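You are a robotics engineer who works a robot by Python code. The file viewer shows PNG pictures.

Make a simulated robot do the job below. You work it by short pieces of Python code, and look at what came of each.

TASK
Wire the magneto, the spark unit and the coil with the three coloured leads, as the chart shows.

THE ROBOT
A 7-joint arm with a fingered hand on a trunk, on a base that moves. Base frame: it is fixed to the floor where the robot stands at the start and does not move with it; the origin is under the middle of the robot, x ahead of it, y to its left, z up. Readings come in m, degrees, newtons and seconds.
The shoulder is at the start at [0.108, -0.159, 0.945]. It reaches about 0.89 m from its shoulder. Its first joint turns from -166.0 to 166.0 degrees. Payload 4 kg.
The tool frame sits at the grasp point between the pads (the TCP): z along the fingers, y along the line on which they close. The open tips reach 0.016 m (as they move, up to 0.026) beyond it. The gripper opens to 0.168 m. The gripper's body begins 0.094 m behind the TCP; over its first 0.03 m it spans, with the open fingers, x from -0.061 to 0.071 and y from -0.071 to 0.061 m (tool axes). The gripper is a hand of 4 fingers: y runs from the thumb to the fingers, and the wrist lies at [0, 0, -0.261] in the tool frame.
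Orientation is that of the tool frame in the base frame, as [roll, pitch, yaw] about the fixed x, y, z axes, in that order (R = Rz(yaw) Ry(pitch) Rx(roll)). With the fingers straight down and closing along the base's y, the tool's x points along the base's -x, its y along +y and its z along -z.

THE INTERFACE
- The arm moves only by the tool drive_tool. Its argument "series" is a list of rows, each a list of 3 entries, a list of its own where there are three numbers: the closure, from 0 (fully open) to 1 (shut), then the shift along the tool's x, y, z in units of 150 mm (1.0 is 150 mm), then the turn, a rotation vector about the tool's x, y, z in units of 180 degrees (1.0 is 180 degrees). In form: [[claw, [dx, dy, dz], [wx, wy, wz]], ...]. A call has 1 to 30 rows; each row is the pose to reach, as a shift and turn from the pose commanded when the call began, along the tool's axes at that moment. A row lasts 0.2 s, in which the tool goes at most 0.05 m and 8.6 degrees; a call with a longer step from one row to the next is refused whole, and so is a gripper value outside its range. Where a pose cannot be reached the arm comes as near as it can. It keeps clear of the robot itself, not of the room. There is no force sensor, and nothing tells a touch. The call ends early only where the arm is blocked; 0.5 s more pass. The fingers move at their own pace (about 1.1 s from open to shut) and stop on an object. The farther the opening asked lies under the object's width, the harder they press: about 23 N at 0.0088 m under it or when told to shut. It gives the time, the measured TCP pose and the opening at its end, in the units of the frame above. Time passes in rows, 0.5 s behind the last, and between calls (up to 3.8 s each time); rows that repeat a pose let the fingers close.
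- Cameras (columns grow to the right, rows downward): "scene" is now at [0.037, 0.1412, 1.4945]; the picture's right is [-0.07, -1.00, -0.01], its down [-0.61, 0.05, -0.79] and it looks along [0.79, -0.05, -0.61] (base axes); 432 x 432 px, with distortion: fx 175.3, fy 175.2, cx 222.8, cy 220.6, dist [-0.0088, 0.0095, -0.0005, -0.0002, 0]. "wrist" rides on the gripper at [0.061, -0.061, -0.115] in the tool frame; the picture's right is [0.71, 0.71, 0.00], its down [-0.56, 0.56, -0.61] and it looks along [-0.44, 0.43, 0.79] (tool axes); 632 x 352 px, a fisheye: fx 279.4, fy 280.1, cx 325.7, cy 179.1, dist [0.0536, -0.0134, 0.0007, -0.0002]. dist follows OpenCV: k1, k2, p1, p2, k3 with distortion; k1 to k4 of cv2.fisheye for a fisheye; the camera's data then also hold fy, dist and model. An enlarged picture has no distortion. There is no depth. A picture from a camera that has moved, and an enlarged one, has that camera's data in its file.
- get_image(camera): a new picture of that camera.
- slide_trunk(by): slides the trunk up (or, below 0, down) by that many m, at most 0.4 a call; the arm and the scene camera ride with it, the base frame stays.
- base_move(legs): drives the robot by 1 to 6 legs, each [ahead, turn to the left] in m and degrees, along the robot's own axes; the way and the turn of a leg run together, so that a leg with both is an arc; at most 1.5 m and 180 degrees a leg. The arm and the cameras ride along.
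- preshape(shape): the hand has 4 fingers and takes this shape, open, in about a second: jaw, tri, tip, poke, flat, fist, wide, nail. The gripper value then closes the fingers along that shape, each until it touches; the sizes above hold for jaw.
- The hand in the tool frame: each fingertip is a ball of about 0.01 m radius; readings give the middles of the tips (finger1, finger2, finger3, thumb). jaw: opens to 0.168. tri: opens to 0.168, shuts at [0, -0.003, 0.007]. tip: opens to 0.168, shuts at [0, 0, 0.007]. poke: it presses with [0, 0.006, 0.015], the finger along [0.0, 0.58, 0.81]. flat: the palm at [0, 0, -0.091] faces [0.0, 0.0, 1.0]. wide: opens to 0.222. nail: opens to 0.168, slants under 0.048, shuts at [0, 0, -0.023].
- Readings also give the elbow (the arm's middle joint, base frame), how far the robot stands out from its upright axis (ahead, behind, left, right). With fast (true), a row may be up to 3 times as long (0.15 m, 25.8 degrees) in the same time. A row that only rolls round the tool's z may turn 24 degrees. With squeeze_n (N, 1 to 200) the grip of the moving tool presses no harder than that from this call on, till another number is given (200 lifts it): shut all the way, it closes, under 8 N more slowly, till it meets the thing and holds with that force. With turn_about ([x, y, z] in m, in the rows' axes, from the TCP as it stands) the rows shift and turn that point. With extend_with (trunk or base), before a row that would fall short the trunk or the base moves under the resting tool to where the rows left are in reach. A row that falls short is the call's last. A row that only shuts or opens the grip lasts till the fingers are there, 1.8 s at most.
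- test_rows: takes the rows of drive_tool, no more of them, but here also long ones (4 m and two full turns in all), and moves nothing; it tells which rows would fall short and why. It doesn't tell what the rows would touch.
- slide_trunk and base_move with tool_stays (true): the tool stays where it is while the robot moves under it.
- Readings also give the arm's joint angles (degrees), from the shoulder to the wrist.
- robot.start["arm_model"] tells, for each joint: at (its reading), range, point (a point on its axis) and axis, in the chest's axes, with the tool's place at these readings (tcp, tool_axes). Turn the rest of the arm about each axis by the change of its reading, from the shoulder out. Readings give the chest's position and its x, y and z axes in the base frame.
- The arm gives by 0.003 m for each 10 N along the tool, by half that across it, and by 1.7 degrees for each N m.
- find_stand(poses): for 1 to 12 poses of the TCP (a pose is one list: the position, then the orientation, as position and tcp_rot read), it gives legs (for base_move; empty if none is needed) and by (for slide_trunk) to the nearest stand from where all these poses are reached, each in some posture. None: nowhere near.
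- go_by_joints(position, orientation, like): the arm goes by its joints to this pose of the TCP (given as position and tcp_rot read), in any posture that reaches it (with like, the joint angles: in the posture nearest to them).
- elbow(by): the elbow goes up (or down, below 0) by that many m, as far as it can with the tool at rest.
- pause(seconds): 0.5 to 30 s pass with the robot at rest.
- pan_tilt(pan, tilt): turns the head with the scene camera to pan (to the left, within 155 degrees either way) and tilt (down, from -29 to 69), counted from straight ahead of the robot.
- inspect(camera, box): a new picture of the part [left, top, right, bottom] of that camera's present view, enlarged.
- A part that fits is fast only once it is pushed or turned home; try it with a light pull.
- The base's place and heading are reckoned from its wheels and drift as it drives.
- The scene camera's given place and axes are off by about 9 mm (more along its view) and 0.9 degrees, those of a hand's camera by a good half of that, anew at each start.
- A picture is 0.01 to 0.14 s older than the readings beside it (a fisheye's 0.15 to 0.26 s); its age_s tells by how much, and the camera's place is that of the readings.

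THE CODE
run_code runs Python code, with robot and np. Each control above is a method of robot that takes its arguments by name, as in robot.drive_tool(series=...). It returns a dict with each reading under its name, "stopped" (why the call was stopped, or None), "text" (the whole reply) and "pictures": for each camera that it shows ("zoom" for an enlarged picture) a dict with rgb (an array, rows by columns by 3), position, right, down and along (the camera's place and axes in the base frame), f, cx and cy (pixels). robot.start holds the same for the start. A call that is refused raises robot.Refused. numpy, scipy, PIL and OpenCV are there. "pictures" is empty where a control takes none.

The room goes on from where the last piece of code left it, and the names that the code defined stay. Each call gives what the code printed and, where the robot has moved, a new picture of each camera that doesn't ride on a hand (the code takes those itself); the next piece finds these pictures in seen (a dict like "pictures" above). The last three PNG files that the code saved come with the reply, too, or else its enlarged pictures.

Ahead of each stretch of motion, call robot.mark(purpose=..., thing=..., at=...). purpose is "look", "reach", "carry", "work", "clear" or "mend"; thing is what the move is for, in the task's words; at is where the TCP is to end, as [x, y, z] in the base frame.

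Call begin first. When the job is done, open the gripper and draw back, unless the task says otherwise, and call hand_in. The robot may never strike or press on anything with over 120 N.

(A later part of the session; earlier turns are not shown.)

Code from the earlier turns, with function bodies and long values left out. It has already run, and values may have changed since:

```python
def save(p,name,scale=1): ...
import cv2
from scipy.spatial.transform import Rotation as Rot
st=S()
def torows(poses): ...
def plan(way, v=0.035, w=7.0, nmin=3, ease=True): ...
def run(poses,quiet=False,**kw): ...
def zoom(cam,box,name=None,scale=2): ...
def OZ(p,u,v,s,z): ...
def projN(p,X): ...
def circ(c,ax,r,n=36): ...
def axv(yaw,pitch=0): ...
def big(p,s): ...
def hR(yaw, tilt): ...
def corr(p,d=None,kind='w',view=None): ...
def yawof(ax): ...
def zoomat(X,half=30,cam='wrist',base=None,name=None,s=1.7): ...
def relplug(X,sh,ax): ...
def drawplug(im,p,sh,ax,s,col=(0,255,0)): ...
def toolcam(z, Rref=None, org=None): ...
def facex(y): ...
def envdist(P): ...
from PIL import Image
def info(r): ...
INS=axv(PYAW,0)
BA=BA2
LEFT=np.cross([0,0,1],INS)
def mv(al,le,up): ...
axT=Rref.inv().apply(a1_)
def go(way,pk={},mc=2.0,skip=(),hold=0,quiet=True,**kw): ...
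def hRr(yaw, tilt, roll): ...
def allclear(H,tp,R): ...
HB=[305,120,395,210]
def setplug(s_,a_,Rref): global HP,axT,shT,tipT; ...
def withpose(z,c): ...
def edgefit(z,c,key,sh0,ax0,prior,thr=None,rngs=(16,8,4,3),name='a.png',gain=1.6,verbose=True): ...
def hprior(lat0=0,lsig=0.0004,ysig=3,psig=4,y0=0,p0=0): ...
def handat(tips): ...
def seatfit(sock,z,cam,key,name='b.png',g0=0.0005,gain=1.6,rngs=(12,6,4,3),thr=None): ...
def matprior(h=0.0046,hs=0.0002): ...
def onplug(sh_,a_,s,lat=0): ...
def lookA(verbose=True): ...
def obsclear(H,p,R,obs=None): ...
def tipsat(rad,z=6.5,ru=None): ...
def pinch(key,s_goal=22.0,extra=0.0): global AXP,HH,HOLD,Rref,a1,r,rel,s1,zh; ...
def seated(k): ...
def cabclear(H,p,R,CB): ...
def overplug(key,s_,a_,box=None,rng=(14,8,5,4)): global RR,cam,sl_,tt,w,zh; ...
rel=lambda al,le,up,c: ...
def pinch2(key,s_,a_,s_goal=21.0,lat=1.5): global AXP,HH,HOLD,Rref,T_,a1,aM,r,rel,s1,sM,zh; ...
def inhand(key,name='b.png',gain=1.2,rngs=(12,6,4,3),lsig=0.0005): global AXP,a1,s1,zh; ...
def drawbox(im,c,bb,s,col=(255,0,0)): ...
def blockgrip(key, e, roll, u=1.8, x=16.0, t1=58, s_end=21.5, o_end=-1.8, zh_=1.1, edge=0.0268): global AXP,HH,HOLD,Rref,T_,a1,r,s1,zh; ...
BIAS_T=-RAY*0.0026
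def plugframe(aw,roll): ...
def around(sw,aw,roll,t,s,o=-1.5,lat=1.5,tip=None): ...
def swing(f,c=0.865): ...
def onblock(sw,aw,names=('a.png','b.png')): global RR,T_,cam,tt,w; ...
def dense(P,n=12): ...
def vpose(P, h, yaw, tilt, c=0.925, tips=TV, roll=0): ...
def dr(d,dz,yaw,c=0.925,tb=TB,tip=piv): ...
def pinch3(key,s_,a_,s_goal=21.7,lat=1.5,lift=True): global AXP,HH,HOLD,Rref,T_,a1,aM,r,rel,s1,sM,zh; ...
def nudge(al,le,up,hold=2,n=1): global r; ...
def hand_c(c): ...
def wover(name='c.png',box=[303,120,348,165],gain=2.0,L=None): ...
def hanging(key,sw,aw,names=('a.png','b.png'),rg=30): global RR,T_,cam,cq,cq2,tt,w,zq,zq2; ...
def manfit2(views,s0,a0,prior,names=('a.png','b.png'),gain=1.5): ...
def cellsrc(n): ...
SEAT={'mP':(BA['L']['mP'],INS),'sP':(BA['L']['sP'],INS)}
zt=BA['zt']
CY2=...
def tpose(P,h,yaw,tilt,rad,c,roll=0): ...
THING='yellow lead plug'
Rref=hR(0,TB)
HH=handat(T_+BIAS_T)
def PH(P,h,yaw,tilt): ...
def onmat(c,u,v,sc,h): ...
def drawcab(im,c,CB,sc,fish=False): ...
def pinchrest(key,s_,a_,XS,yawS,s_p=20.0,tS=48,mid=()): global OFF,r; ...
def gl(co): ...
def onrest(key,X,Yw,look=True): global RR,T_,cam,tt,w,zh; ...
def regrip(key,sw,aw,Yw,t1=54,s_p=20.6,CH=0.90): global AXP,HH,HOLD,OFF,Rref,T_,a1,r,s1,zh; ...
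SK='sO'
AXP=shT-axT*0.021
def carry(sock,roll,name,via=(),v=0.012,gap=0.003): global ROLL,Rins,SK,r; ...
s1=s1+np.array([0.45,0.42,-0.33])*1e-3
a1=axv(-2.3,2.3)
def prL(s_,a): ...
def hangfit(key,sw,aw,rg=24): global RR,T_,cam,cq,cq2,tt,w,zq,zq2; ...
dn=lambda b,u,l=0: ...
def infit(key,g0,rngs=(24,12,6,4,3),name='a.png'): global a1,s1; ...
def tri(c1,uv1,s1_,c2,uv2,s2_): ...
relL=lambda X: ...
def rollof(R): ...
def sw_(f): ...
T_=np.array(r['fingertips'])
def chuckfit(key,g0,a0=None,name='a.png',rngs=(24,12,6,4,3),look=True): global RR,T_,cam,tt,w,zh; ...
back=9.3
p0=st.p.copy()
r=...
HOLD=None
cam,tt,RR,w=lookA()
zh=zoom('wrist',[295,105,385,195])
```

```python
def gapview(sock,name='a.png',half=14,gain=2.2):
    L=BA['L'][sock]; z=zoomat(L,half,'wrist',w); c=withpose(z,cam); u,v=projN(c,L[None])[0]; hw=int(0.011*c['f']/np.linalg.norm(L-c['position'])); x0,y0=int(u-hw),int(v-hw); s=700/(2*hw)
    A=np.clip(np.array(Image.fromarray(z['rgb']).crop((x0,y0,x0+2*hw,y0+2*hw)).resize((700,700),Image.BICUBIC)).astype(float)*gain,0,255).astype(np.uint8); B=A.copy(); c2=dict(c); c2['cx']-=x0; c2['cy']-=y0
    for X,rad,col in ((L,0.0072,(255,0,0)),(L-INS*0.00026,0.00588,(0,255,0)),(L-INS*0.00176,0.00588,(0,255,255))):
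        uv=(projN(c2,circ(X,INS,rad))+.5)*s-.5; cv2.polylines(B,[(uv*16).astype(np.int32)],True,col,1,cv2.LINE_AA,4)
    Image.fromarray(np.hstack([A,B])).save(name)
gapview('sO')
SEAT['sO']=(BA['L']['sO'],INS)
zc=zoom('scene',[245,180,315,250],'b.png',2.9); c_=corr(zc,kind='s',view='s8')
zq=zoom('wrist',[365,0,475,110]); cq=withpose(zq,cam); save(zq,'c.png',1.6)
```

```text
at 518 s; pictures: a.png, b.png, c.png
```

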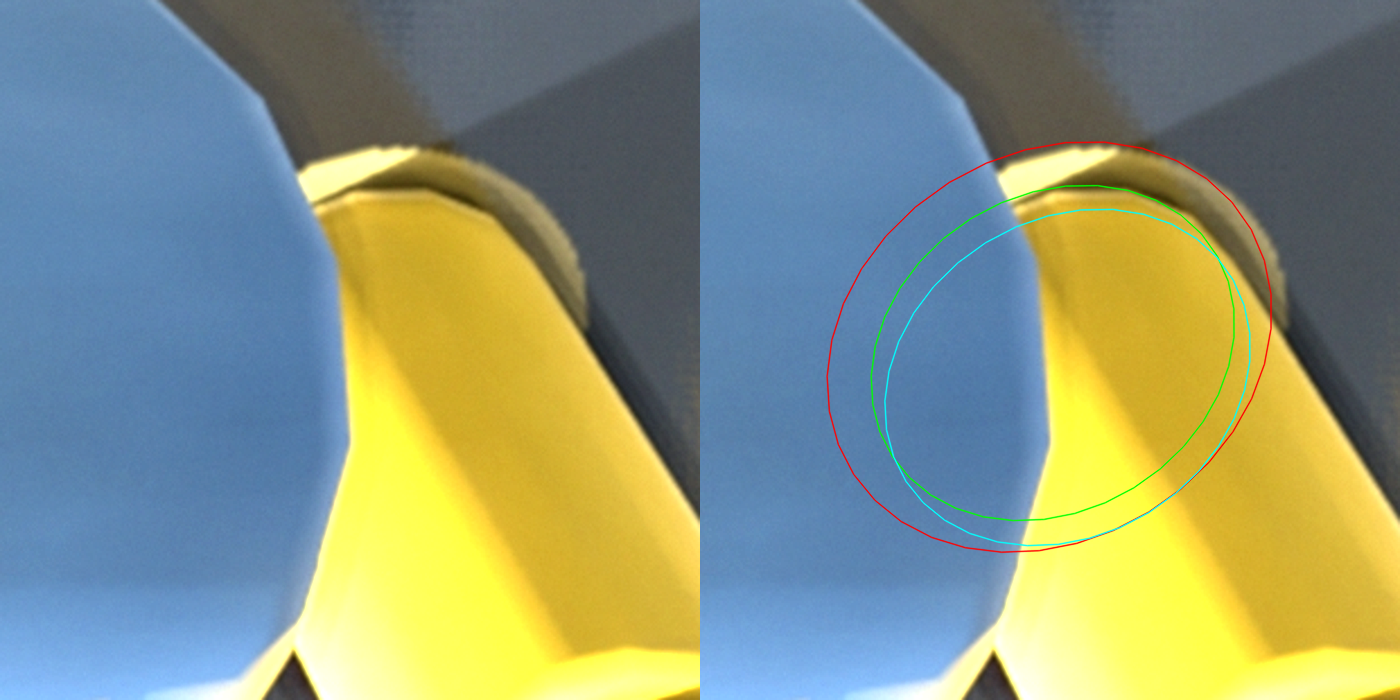

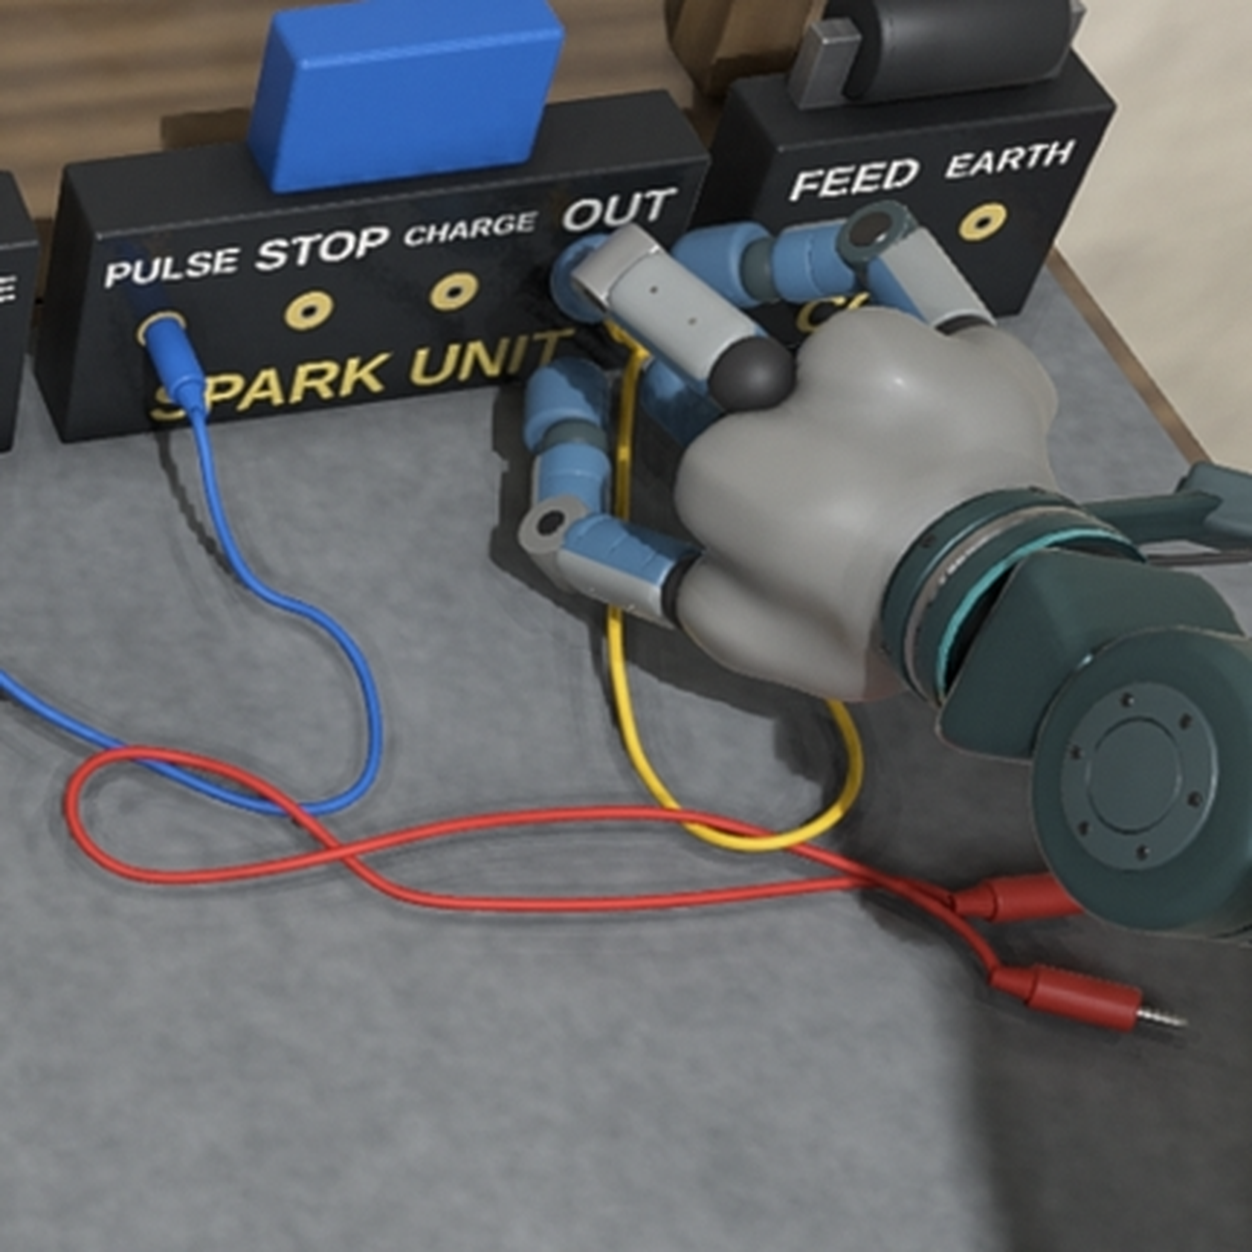

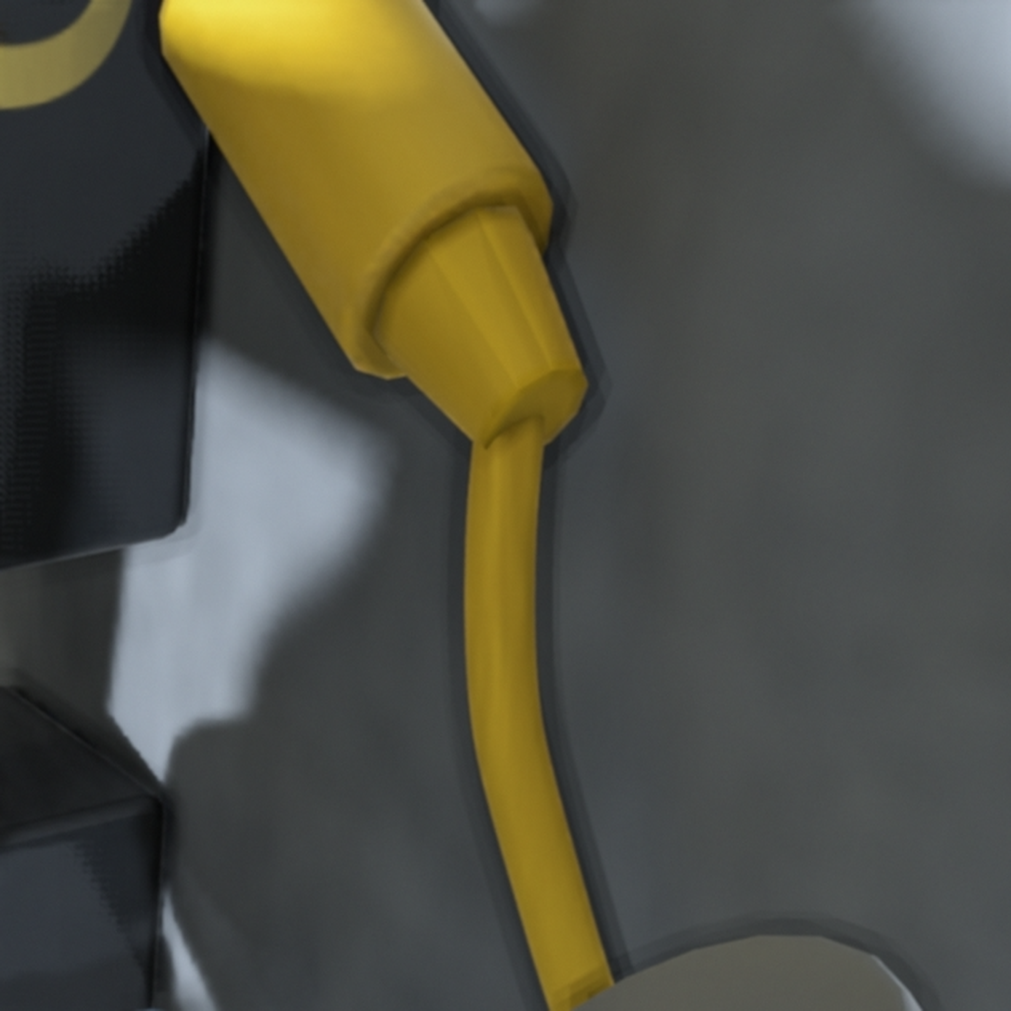

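```python
A=onmat(cq,450,280,1.6,5.9); B=onmat(cq,290,20,1.6,5.9); a=(B-A)/np.linalg.norm(B-A); print(A,yawof(a))
y2s,y2a=edgefit(zq,cq,'y',A+a*0.0256,a,matprior(0.0059),rngs=(30,16,8,5,4),name='a.png',gain=1.2); print('shoulder to face',(facex(y2s[1])-y2s[0])*1e3)
OFF=np.zeros(3)
for tb in (50,54,57,60):
    for s in (20,):
        for rad in (23.3,18.3):
            p,R,c=tpose(onplug(y2s,y2a,s+(1.5 if rad>20 else 0)),9.8,yawof(y2a),tb,rad,0.84); H=handat(tipsat(rad)+BIAS_T); d=envdist(R.apply(H[:,:3])+p)
            print(tb,rad,{k:float(v) for k,v in allclear(H,p,R).items()},'knuckle',round(float((d['table']-H[:,3])[H[:,2]<-0.025].min())*1e3,1),obsclear(H,p,R,{'sO':SEAT['sO']}),robot.test_rows(series=torows([(p,R,c)]))['text'][:12])
```

```text
[ 1.0181 -0.0698  0.8091] -30.915215863694275
sh [1040.37  -82.56  809.28] yaw,pitch [-29.8   0. ] sd [0.19 0.09 0.13 0.26 0.23] n 128 rms 0.063 tip [1052.    -89.22  809.28] s23 [1020.41  -71.12  809.26]
shoulder to face 14.862903044963183
50 23.3 {'table': -1.4, 'sp': 1.6, 'coilbox': -3.2} knuckle 5.2 {'sO': 20.8} every row is
50 18.3 {'table': -1.4, 'sp': 5.0, 'coilbox': 1.2} knuckle 4.5 {'sO': 22.0} every row is
54 23.3 {'table': -1.4, 'sp': 5.1, 'coilbox': -1.6} knuckle 2.8 {'sO': 23.6} every row is
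54 18.3 {'table': -1.4, 'sp': 8.1, 'coilbox': 2.4} knuckle 2.0 {'sO': 24.9} every row is
57 23.3 {'table': -1.4, 'sp': 8.3, 'coilbox': -0.4} knuckle 0.9 {'sO': 25.7} every row is
57 18.3 {'table': -1.4, 'sp': 10.9, 'coilbox': 3.3} knuckle 0.2 {'sO': 27.1} every row is
60 23.3 {'table': -1.5, 'sp': 11.0, 'coilbox': 0.8} knuckle -1.1 {'sO': 27.6} every row is
60 18.3 {'table': -2.3, 'sp': 13.9, 'coilbox': 4.3} knuckle -2.3 {'sO': 26.6} every row is
at 518 s; pictures: scene, a.png
```

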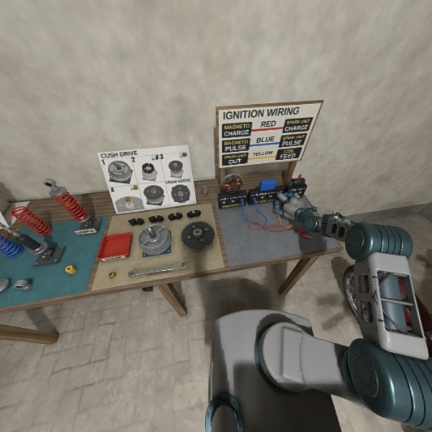

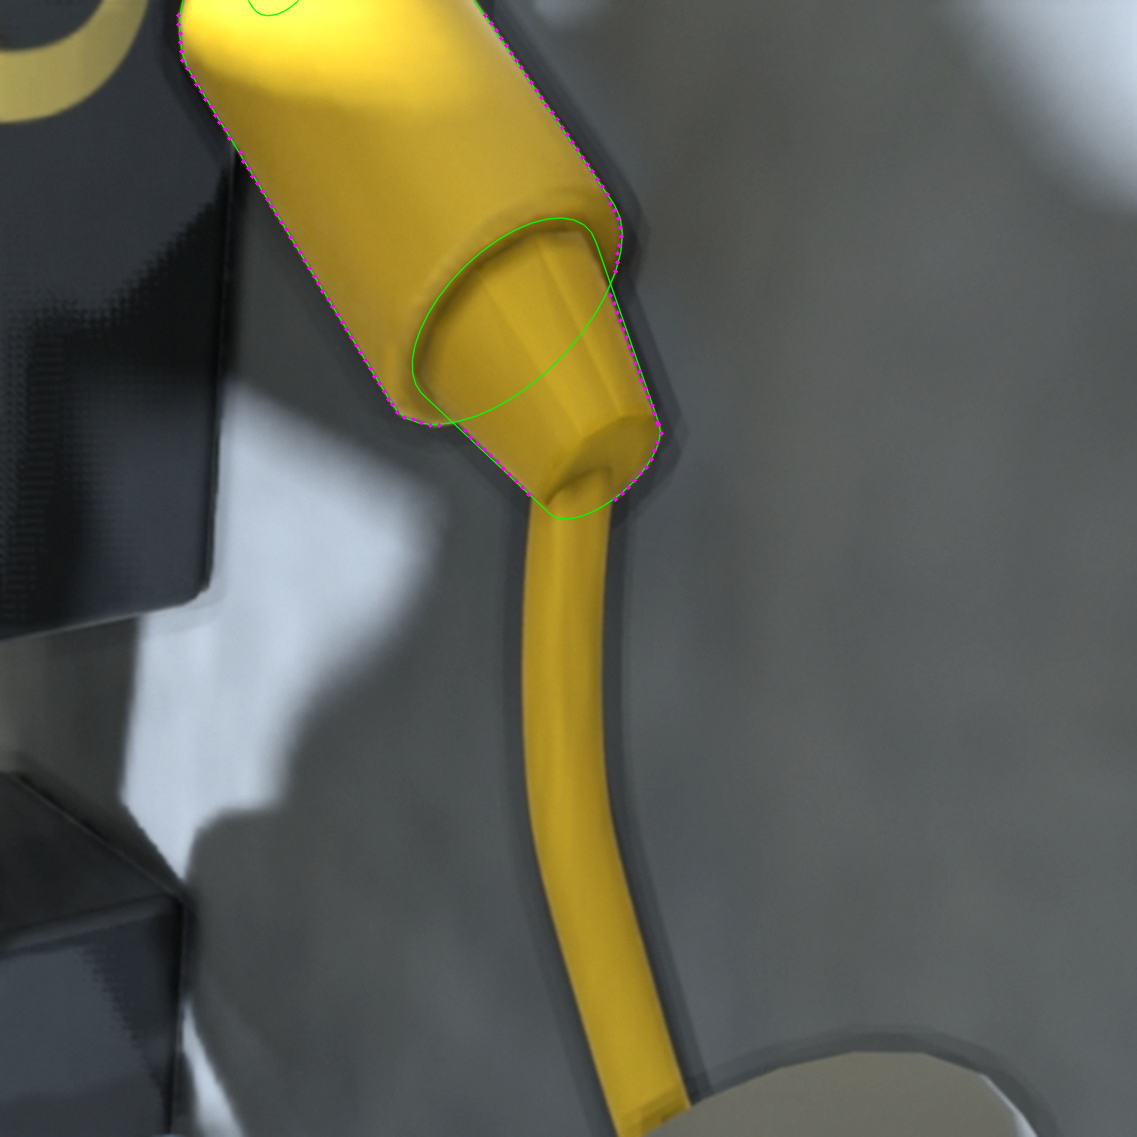

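```python
CBL=np.array([OZ(c_,u,v,2.9,zt+0.0018) for u,v in [(285,603),(315,614),(345,642),(365,680),(375,720),(373,760),(358,793),(325,809),(280,806)]]); print(CBL[:,:2].round(4).tolist(),[round(yawof(CBL[i]-CBL[i+1])) for i in range(len(CBL)-1)])
CY1=np.array([OZ(c_,u,v,2.9,zt+0.0018) for u,v in [(614,610),(617,680),(630,745),(660,795),(700,830),(750,845),(800,835),(845,800),(855,750),(835,705)]]); print(CY1[:,:2].round(4).tolist(),[round(yawof(CY1[i]-CY1[i+1])) for i in range(len(CY1)-1)])
for yw in (-30,-25,-21):
  for tb in (55,57):
    p,R,c=tpose(onplug(y2s,y2a,22),9.8,yw,tb,22.8,0.84); H=handat(tipsat(22.8)+BIAS_T); p2=p+[0,0,0.02]
    print(yw,tb,{k:float(v) for k,v in allclear(H,p,R).items()},{k:float(v) for k,v in allclear(H,p2+[-0.004,0,0],R).items()},cabclear(H,p,R,np.vstack([onplug(y2s,y2a,36),CY2])))
for yw in (20,27,33):
    p,R,c=tpose(np.array([0.937,0.108]),9.8,yw,50,23,0.84); print(yw,obsclear(hand_c(0.84),p,R,SEAT),robot.test_rows(series=torows([(p,R,c)]))['text'][:22])
```

```text
[[0.9829, 0.117], [0.9769, 0.1099], [0.9647, 0.1051], [0.9497, 0.1046], [0.9348, 0.1072], [0.9209, 0.113], [0.9104, 0.1213], [0.9069, 0.1323], [0.9105, 0.1442]] [50, 21, 2, -10, -23, -39, -72, -107]
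[[0.9605, 0.0235], [0.9348, 0.0336], [0.9113, 0.0399], [0.8926, 0.0391], [0.8787, 0.0334], [0.871, 0.0221], [0.8714, 0.0071], [0.8804, -0.0106], [0.8966, -0.0215], [0.9132, -0.0235]] [-22, -15, 2, 22, 56, 92, 117, 146, 173]
-30 55 {'table': -1.4, 'sp': 6.8, 'coilbox': -0.3} {'table': 18.6, 'sp': 13.5, 'coilbox': 3.7} 5.5
-30 57 {'table': -1.4, 'sp': 8.9, 'coilbox': 0.5} {'table': 18.6, 'sp': 14.6, 'coilbox': 4.5} 5.1
-25 55 {'table': -1.4, 'sp': 10.3, 'coilbox': 0.3} {'table': 18.6, 'sp': 15.1, 'coilbox': 4.3} 3.1
-25 57 {'table': -1.4, 'sp': 12.0, 'coilbox': 1.2} {'table': 18.6, 'sp': 16.2, 'coilbox': 5.2} 2.2
-21 55 {'table': -1.4, 'sp': 12.4, 'coilbox': 1.0} {'table': 18.6, 'sp': 16.4, 'coilbox': 5.0} 1.3
-21 57 {'table': -1.4, 'sp': 13.9, 'coilbox': 1.8} {'table': 18.6, 'sp': 17.7, 'coilbox': 5.8} 0.3
20 {'mP': 91.5, 'sP': 58.6, 'sO': 92.3} every row is in reach

27 {'mP': 92.7, 'sP': 56.4, 'sO': 90.9} every row is in reach

33 {'mP': 94.1, 'sP': 54.9, 'sO': 90.3} every row is in reach
at 518 s; pictures: scene
```

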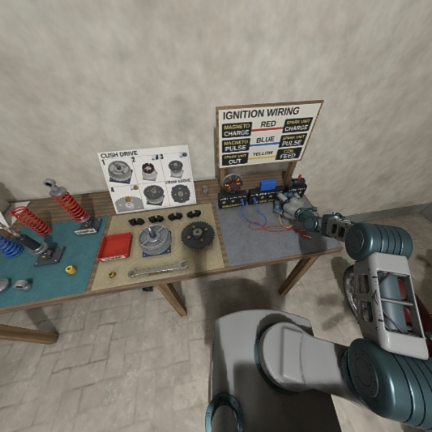

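```python
YW=-26; TB=56; OFF=np.array([0.3,0.2,0.3])*1e-3; X0=st.p.copy()
hov=tpose(onplug(y2s,y2a,25.5),16,YW,TB,22.8,0.838)
Xm=st.p+st.R.apply(tipsat(24)[:2].mean(0)+BIAS_T); print(relL(Xm))
way=[(X0+mv(-6,-1.2,14),Rot.from_rotvec(LEFT*np.radians(2))*st.R,0.82),(X0+mv(-12,-5,32),hRr(-4,66,-5),0.825),tpose(np.array([0.998,-0.045]),62,-16,60,23,0.835,-2),tpose(onplug(y2s,y2a,31),36,-25,56.5,22.8,0.838),hov]
ps=plan(way,v=0.016,w=6.5); ARCH=np.array([BA['L']['sO']-INS*0.036,[1.005,0.003,zt+0.036],[0.99,0.009,zt+0.024],[0.975,0.016,zt+0.010],CY1[0],CY1[1]])
print([(min(obsclear(hand_c(c),p,R,SEAT).values()),cabclear(hand_c(c),p,R,ARCH)) for p,R,c in ps])
robot.mark(purpose='reach',thing=THING+' (the end for coil FEED)',at=list(hov[0]))
assert min(min(obsclear(hand_c(c),p,R,SEAT).values()) for p,R,c in ps)>0.5
r=go(way,pk=dict(v=0.016,w=6.5),hold=2,mc=0.5,squeeze_n=200)
y2s,y2a=overplug('y',y2s,y2a); zS=zoom('scene',[230,175,320,265],'c.png',2.8)
```

```text
[-35.62   1.84 -13.15]
[(4.9, 6.5), (3.8, 5.1), (13.9, 15.1), (12.8, 13.5), (14.6, 15.4), (23.0, 23.6), (25.0, 23.1), (21.5, 15.3), (19.7, 5.2), (22.8, 2.5), (25.3, 2.6)]
rows 11 clearance (np.float64(0.3), 'coilbox', 10)
Traceback (most recent call last):
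  File "code315", line 9, in <module>
    r=go(way,pk=dict(v=0.016,w=6.5),hold=2,mc=0.5,squeeze_n=200)
  File "code130", line 15, in go
    if cl[0]<mc: raise RuntimeError('too close %s'%(cl,))
                 ^^^^^^^^^^^^^^^^^^^^^^^^^^^^^^^^^^^^^^^^
RuntimeError: too close (np.float64(0.3), 'coilbox', 10)
at 518 s; pictures: none, as the robot has not moved
```

```python
YW=-24; TB=56.5
hov=tpose(onplug(y2s,y2a,27.5),16,YW,TB,22.4,0.845)
way=way[:2]+[tpose(np.array([0.996,-0.048]),62,-15,60,23,0.84,-2),tpose(onplug(y2s,y2a,32),36,-23,57,22.4,0.845),hov]
robot.mark(purpose='reach',thing=THING+' (the end for coil FEED)',at=list(hov[0]))
r=go(way,pk=dict(v=0.016,w=6.5),hold=2,mc=0.5,squeeze_n=200)
y2s,y2a=overplug('y',y2s,y2a); zS=zoom('scene',[230,175,320,265],'c.png',2.8)
```

```text
rows 11 clearance (np.float64(2.9), 'table', 10)
520.9 err [-1.  -0.6 -1.5] rot [ 0.1 -0.  -0.2] w 0.0251 h [12.2 12.6 39.3 39.2] [[22.5, 0.0, 7.5], [0.3, 21.4, 7.7], [-23.1, 0.2, 7.0], [-0.2, -23.1, 7.5]]
n 29 rings 2 y -0.139 0.062 shift [-0.01  0.16  1.12] sd [0.24 0.28 0.28] rot [0.19 0.21 0.04] rms 0.53
true-cmd [ 0.03 -0.01 -1.7 ] [ 0.18  0.17 -0.26]
sh [1041.34  -81.95  809.21] yaw,pitch [-29.1   0.1] sd [0.3  0.1  0.16 0.35 0.27] n 59 rms 0.067 tip [1053.04  -88.47  809.23] s23 [1021.24  -70.77  809.17]
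mid (s,left,up) [25.7  0.3  6.2] ball h [np.float64(12.0), np.float64(12.4)] hand yaw -24.4 {'table': np.float64(1.5), 'sp': np.float64(15.9), 'coilbox': np.float64(3.5)}
at 521 s; pictures: scene, a.png, b.png, c.png
```

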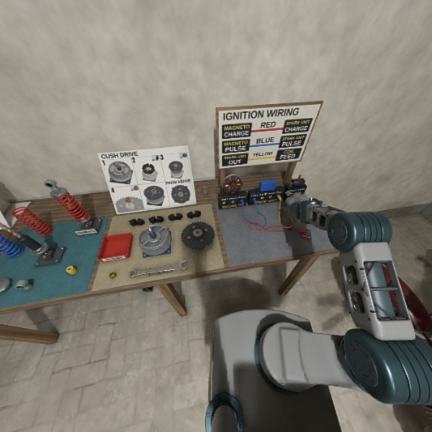

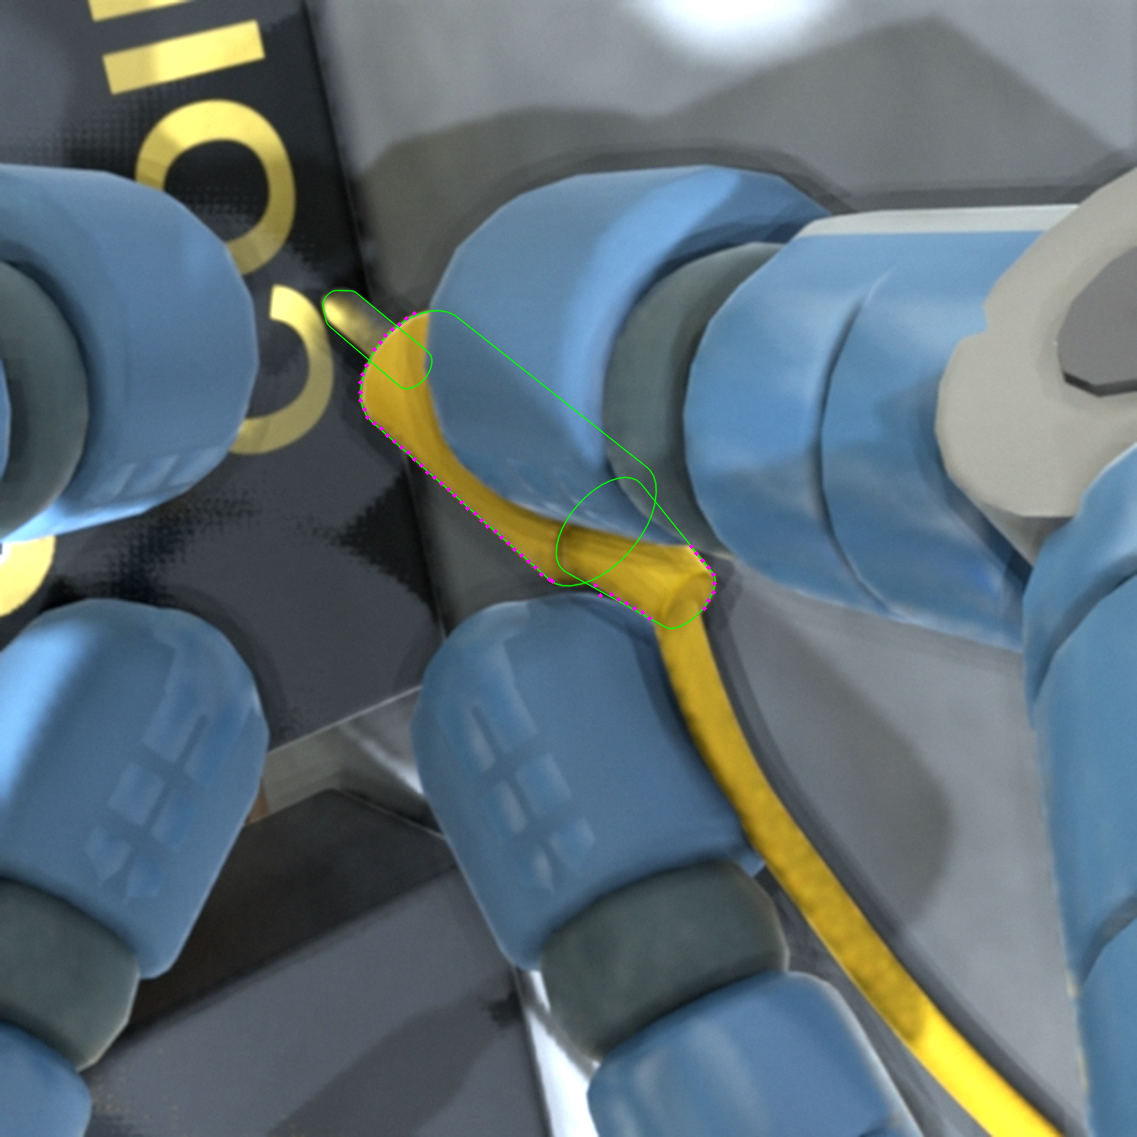

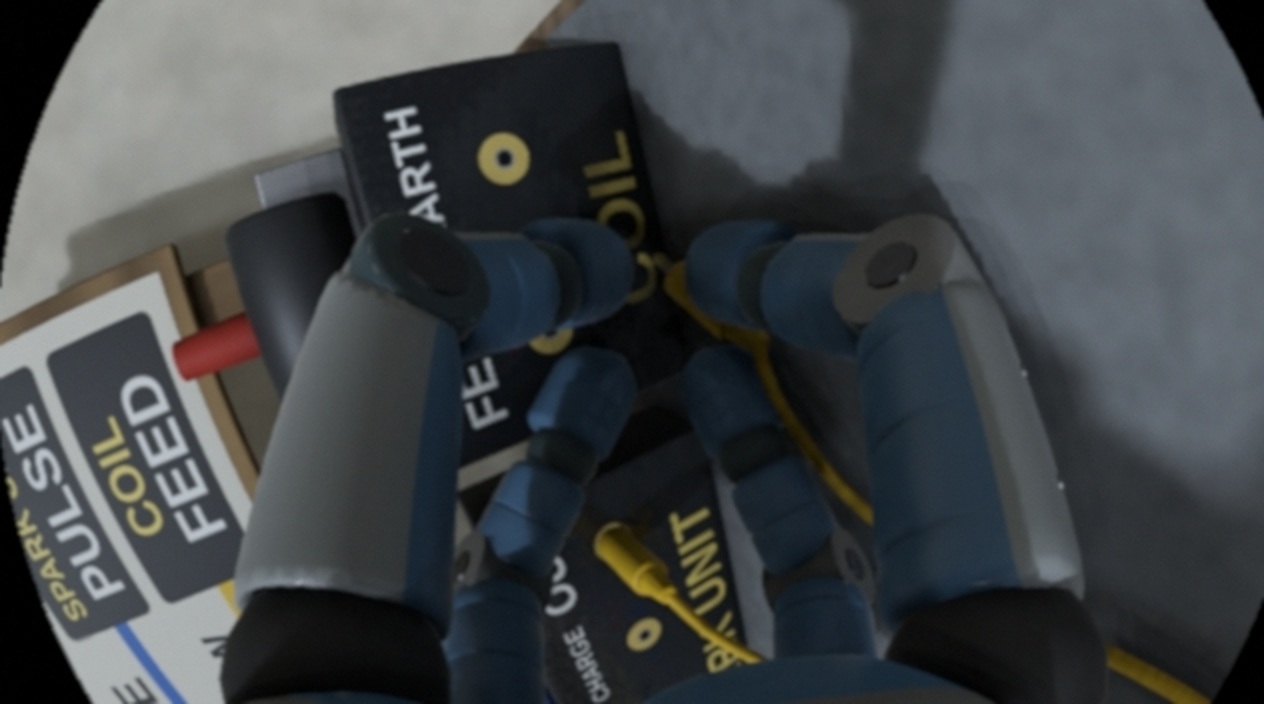

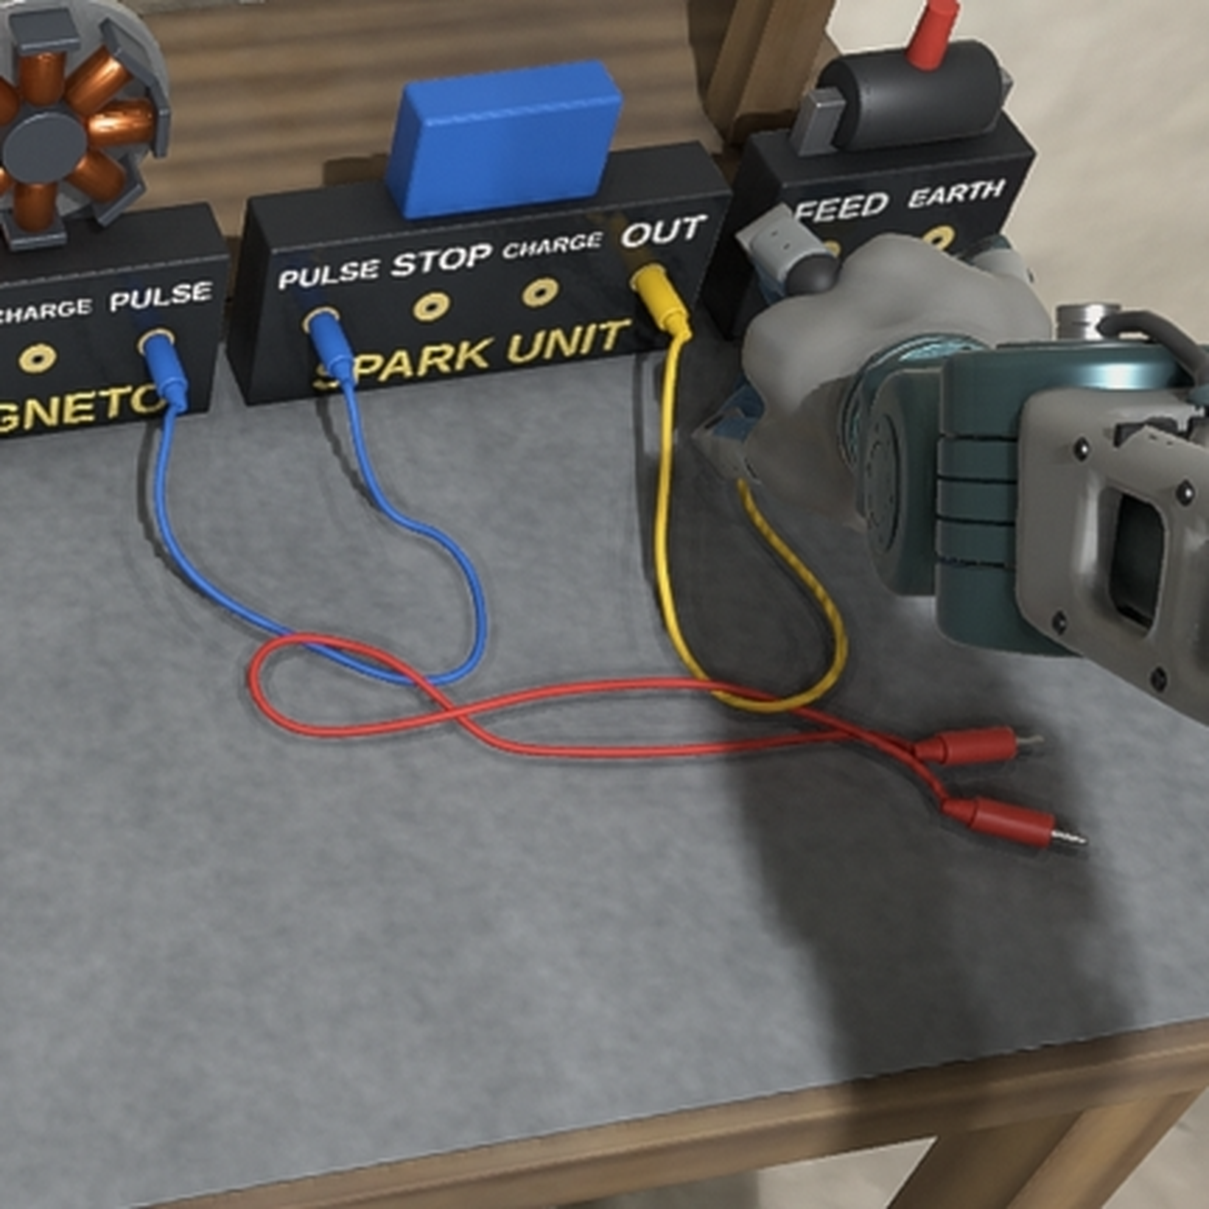

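```python
def matpinch(key,s_,a_,Y,s_p=20.0,lift=((0,10.5),(0.5,14),(2,19),(4,23)),ro=22.6,co=0.843):
    global r,OFF,Rref,zh,T_,s1,a1,AXP,HH,HOLD
    e=tt-st.p; OFF=np.array([e[0],e[1],0.0003]); P=lambda s:onplug(s_,a_,s); s0=relplug(tt+RR.apply(np.array(r['fingertips'])[:2].mean(0)+BIAS_T),s_,a_)[0]
    r=run([tpose(P(s0+(s_p+1.6-s0)*f),h,Y,TB,ro,co) for h,f in ((12.5,0.35),(10.3,0.75),(8.8,1),(8.4,1))],quiet=True,squeeze_n=200); info(r)
    r=run([tpose(P(s_p+0.6),8.3,Y,TB,20,0.886),tpose(P(s_p),8.1,Y,TB,18.3,0.886)],quiet=True,squeeze_n=4); info(r)
    rows=[tpose(P(s_p+b),h,Y,TB,18.3,0.886) for b,h in lift]; robot.mark(purpose='carry',thing=THING,at=list(rows[-1][0]))
    r=run(rows,quiet=True); info(r)
    Rref=hR(0,TB); zh=zoom('wrist',HB); T_=np.array(r['fingertips']); LP=Rref.apply(T_[:2].mean(0)+BIAS_T)
    s1,a1=edgefit(zh,toolcam(zh,Rref),key,LP+np.array([s_p,0,-4.5])*1e-3,axv(0,0),hprior(LP[1]-0.0003,0.0004,1.5,4,0,0),name='a.png',rngs=(30,16,8,4,3),gain=1.2)
    setplug(s1,a1,Rref); AXP=shT-axT*0.021; HH=handat(T_+BIAS_T); HOLD=np.vstack([HH,HP]); print('s,lat,o',relplug(LP,s1,a1).round(1))
matpinch('y',y2s,y2a,-25,s_p=20.8,ro=22.2,co=0.845)
```

```text
521.8 err [-2.  -0.9  1.9] rot [ 0.  -0.1 -0.2] w 0.0258 h [ 9.3  9.7 35.  34.9] [[21.3, -0.3, 6.5], [-0.1, 21.2, 5.8], [-23.1, 0.2, 7.0], [-0.2, -23.1, 7.5]]
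522.4 err [-1.8  0.1  3. ] rot [ 0.  -0.1 -0.2] w 0.0227 h [10.8 10.2 30.3 30.8] [[17.6, 0.0, 4.8], [0.3, 17.8, 5.3], [-14.8, -0.2, 4.3], [0.8, -17.1, 4.8]]
523.5 err [ 0.  -0.5 -1.1] rot [ 0.   0.1 -0. ] w 0.0223 h [21.6 21.  41.1 41. ] [[17.6, 0.0, 4.8], [0.3, 17.8, 5.3], [-14.8, -0.2, 4.3], [-0.3, -15.6, 5.4]]
sh [ 18.96  -2.9  -17.31] yaw,pitch [-2.4 -0.1] sd [0.36 0.26 0.22 0.4  0.38] n 95 rms 0.047 tip [ 32.35  -3.45 -17.33] s23 [ -4.02  -1.96 -17.28]
s,lat,o [23.4  0.4  5.4]
at 524 s; pictures: scene, a.png
```

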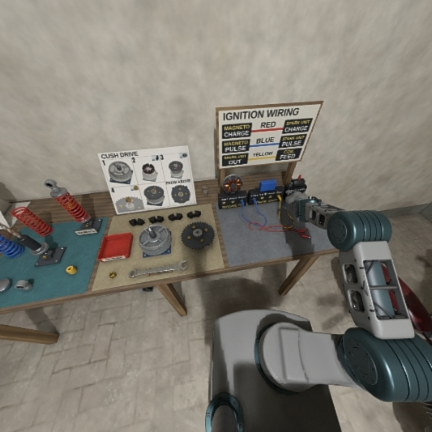

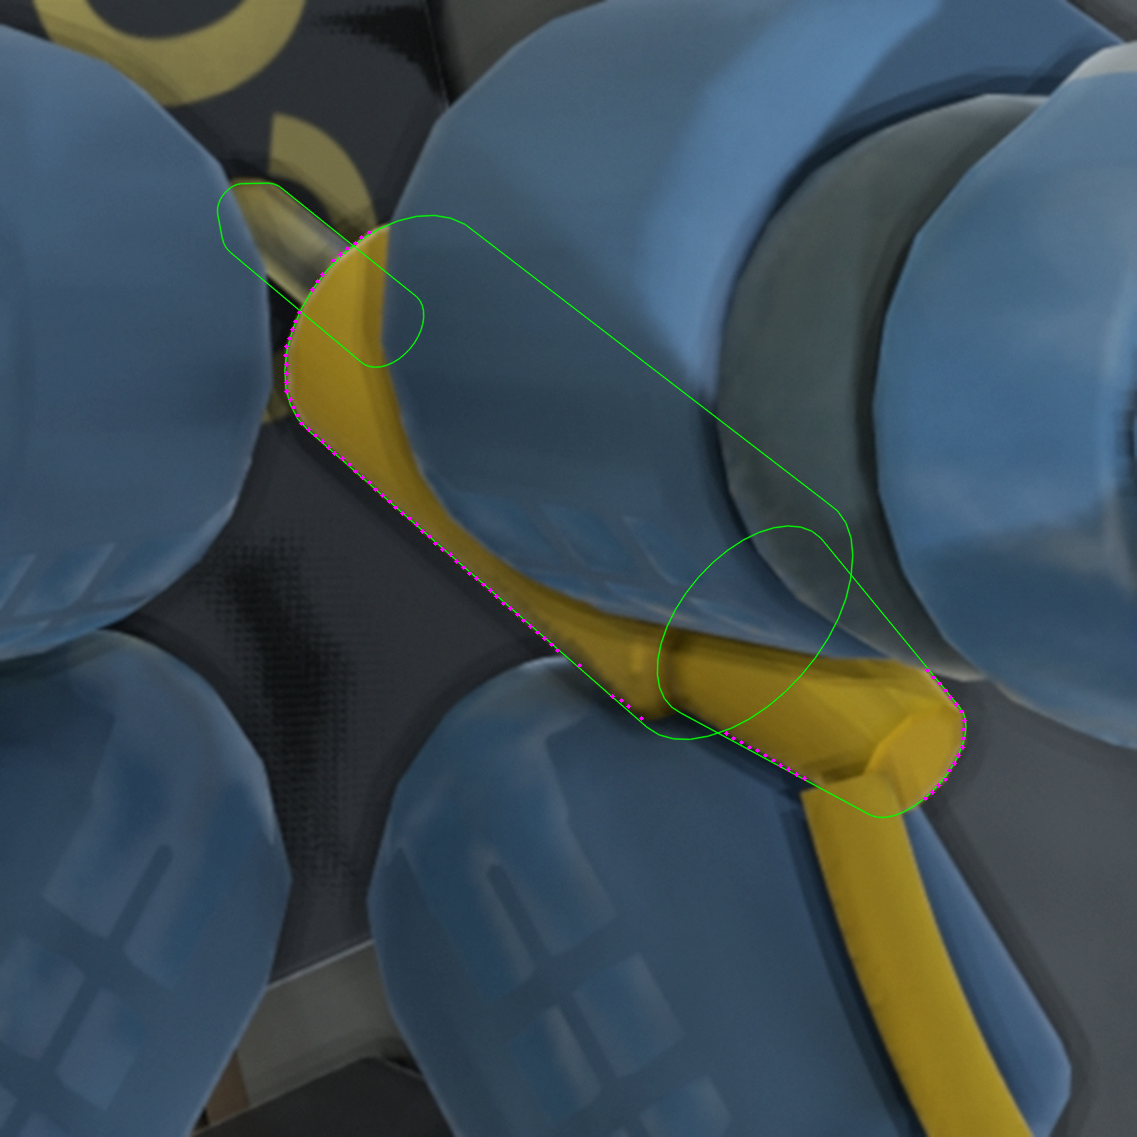

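```python
OFF=np.array([0.2,0.0,0.2])*1e-3; AXP=shT-axT*0.020; XREST=np.array([0.942,0.1057]); YREST=22; CH=st.c
def PH(P,h,yaw,tilt): R=hR(yaw,tilt); return (np.r_[P[:2],zt+h*1e-3]-OFF-R.apply(AXP),R,st.c)
dy=-yawof(a1); hov=PH(XREST,15.5,YREST+dy,51)
way=[PH(np.array([1.000,-0.064]),28,-19,55),PH(np.array([0.962,-0.030]),38,-6,54),PH(np.array([0.930,0.030]),36,10,53),PH(np.array([0.918,0.080]),25,21,52),PH(np.array([0.928,0.099]),18,YREST+dy,51.5),hov]
ps=plan(way,v=0.015,w=6); print([(min(obsclear(HOLD,p,R,SEAT).values()),cabclear(HOLD,p,R,ARCH)) for p,R,c in ps][::2])
robot.mark(purpose='carry',thing=THING+', onto the lying blue cable to grip it at its middle',at=list(hov[0]))
r=go(way,pk=dict(v=0.015,w=6),hold=2,mc=1.0)
cam,tt,RR,w=lookA(); zh=zoom('wrist',HB); zq=zoom('wrist',[290,90,450,250]); cq=withpose(zq,cam); im=np.clip(big(zq,1.8)*1.3,0,255).astype(np.uint8); drawcab(im,cq,CBL,1.8); drawplug(im,cq,tt+RR.apply(shT),RR.apply(axT),1.8); Image.fromarray(im).save('a.png'); save(w,'b.png',2)
zS=zoom('scene',[230,175,320,265],'c.png',2.8)
```

```text
[(25.9, 6.9), (36.5, 25.1), (37.8, 32.0), (37.5, 28.1), (46.7, 17.7), (68.0, 25.9), (89.7, 27.5), (83.2, 34.8), (64.9, 29.1)]
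rows 18 clearance (np.float64(8.1), 'table', 17)
527.6 err [-2.5 -0.8  0.3] rot [ 0.1  0.2 -0.2] w 0.0222 h [20.  19.5 38.2 38. ] [[17.6, 0.0, 4.8], [0.3, 17.8, 5.3], [-14.8, -0.2, 4.3], [-0.3, -15.6, 5.4]]
n 25 rings 1 y 0.06 0.153 shift [ 0.81  1.38 -1.34] sd [0.37 0.31 0.39] rot [ 0.15  0.14 -0.06] rms 0.56
true-cmd [-0.09  0.87 -1.2 ] [ 0.27  0.18 -0.36]
at 528 s; pictures: scene, a.png, b.png, c.png
```

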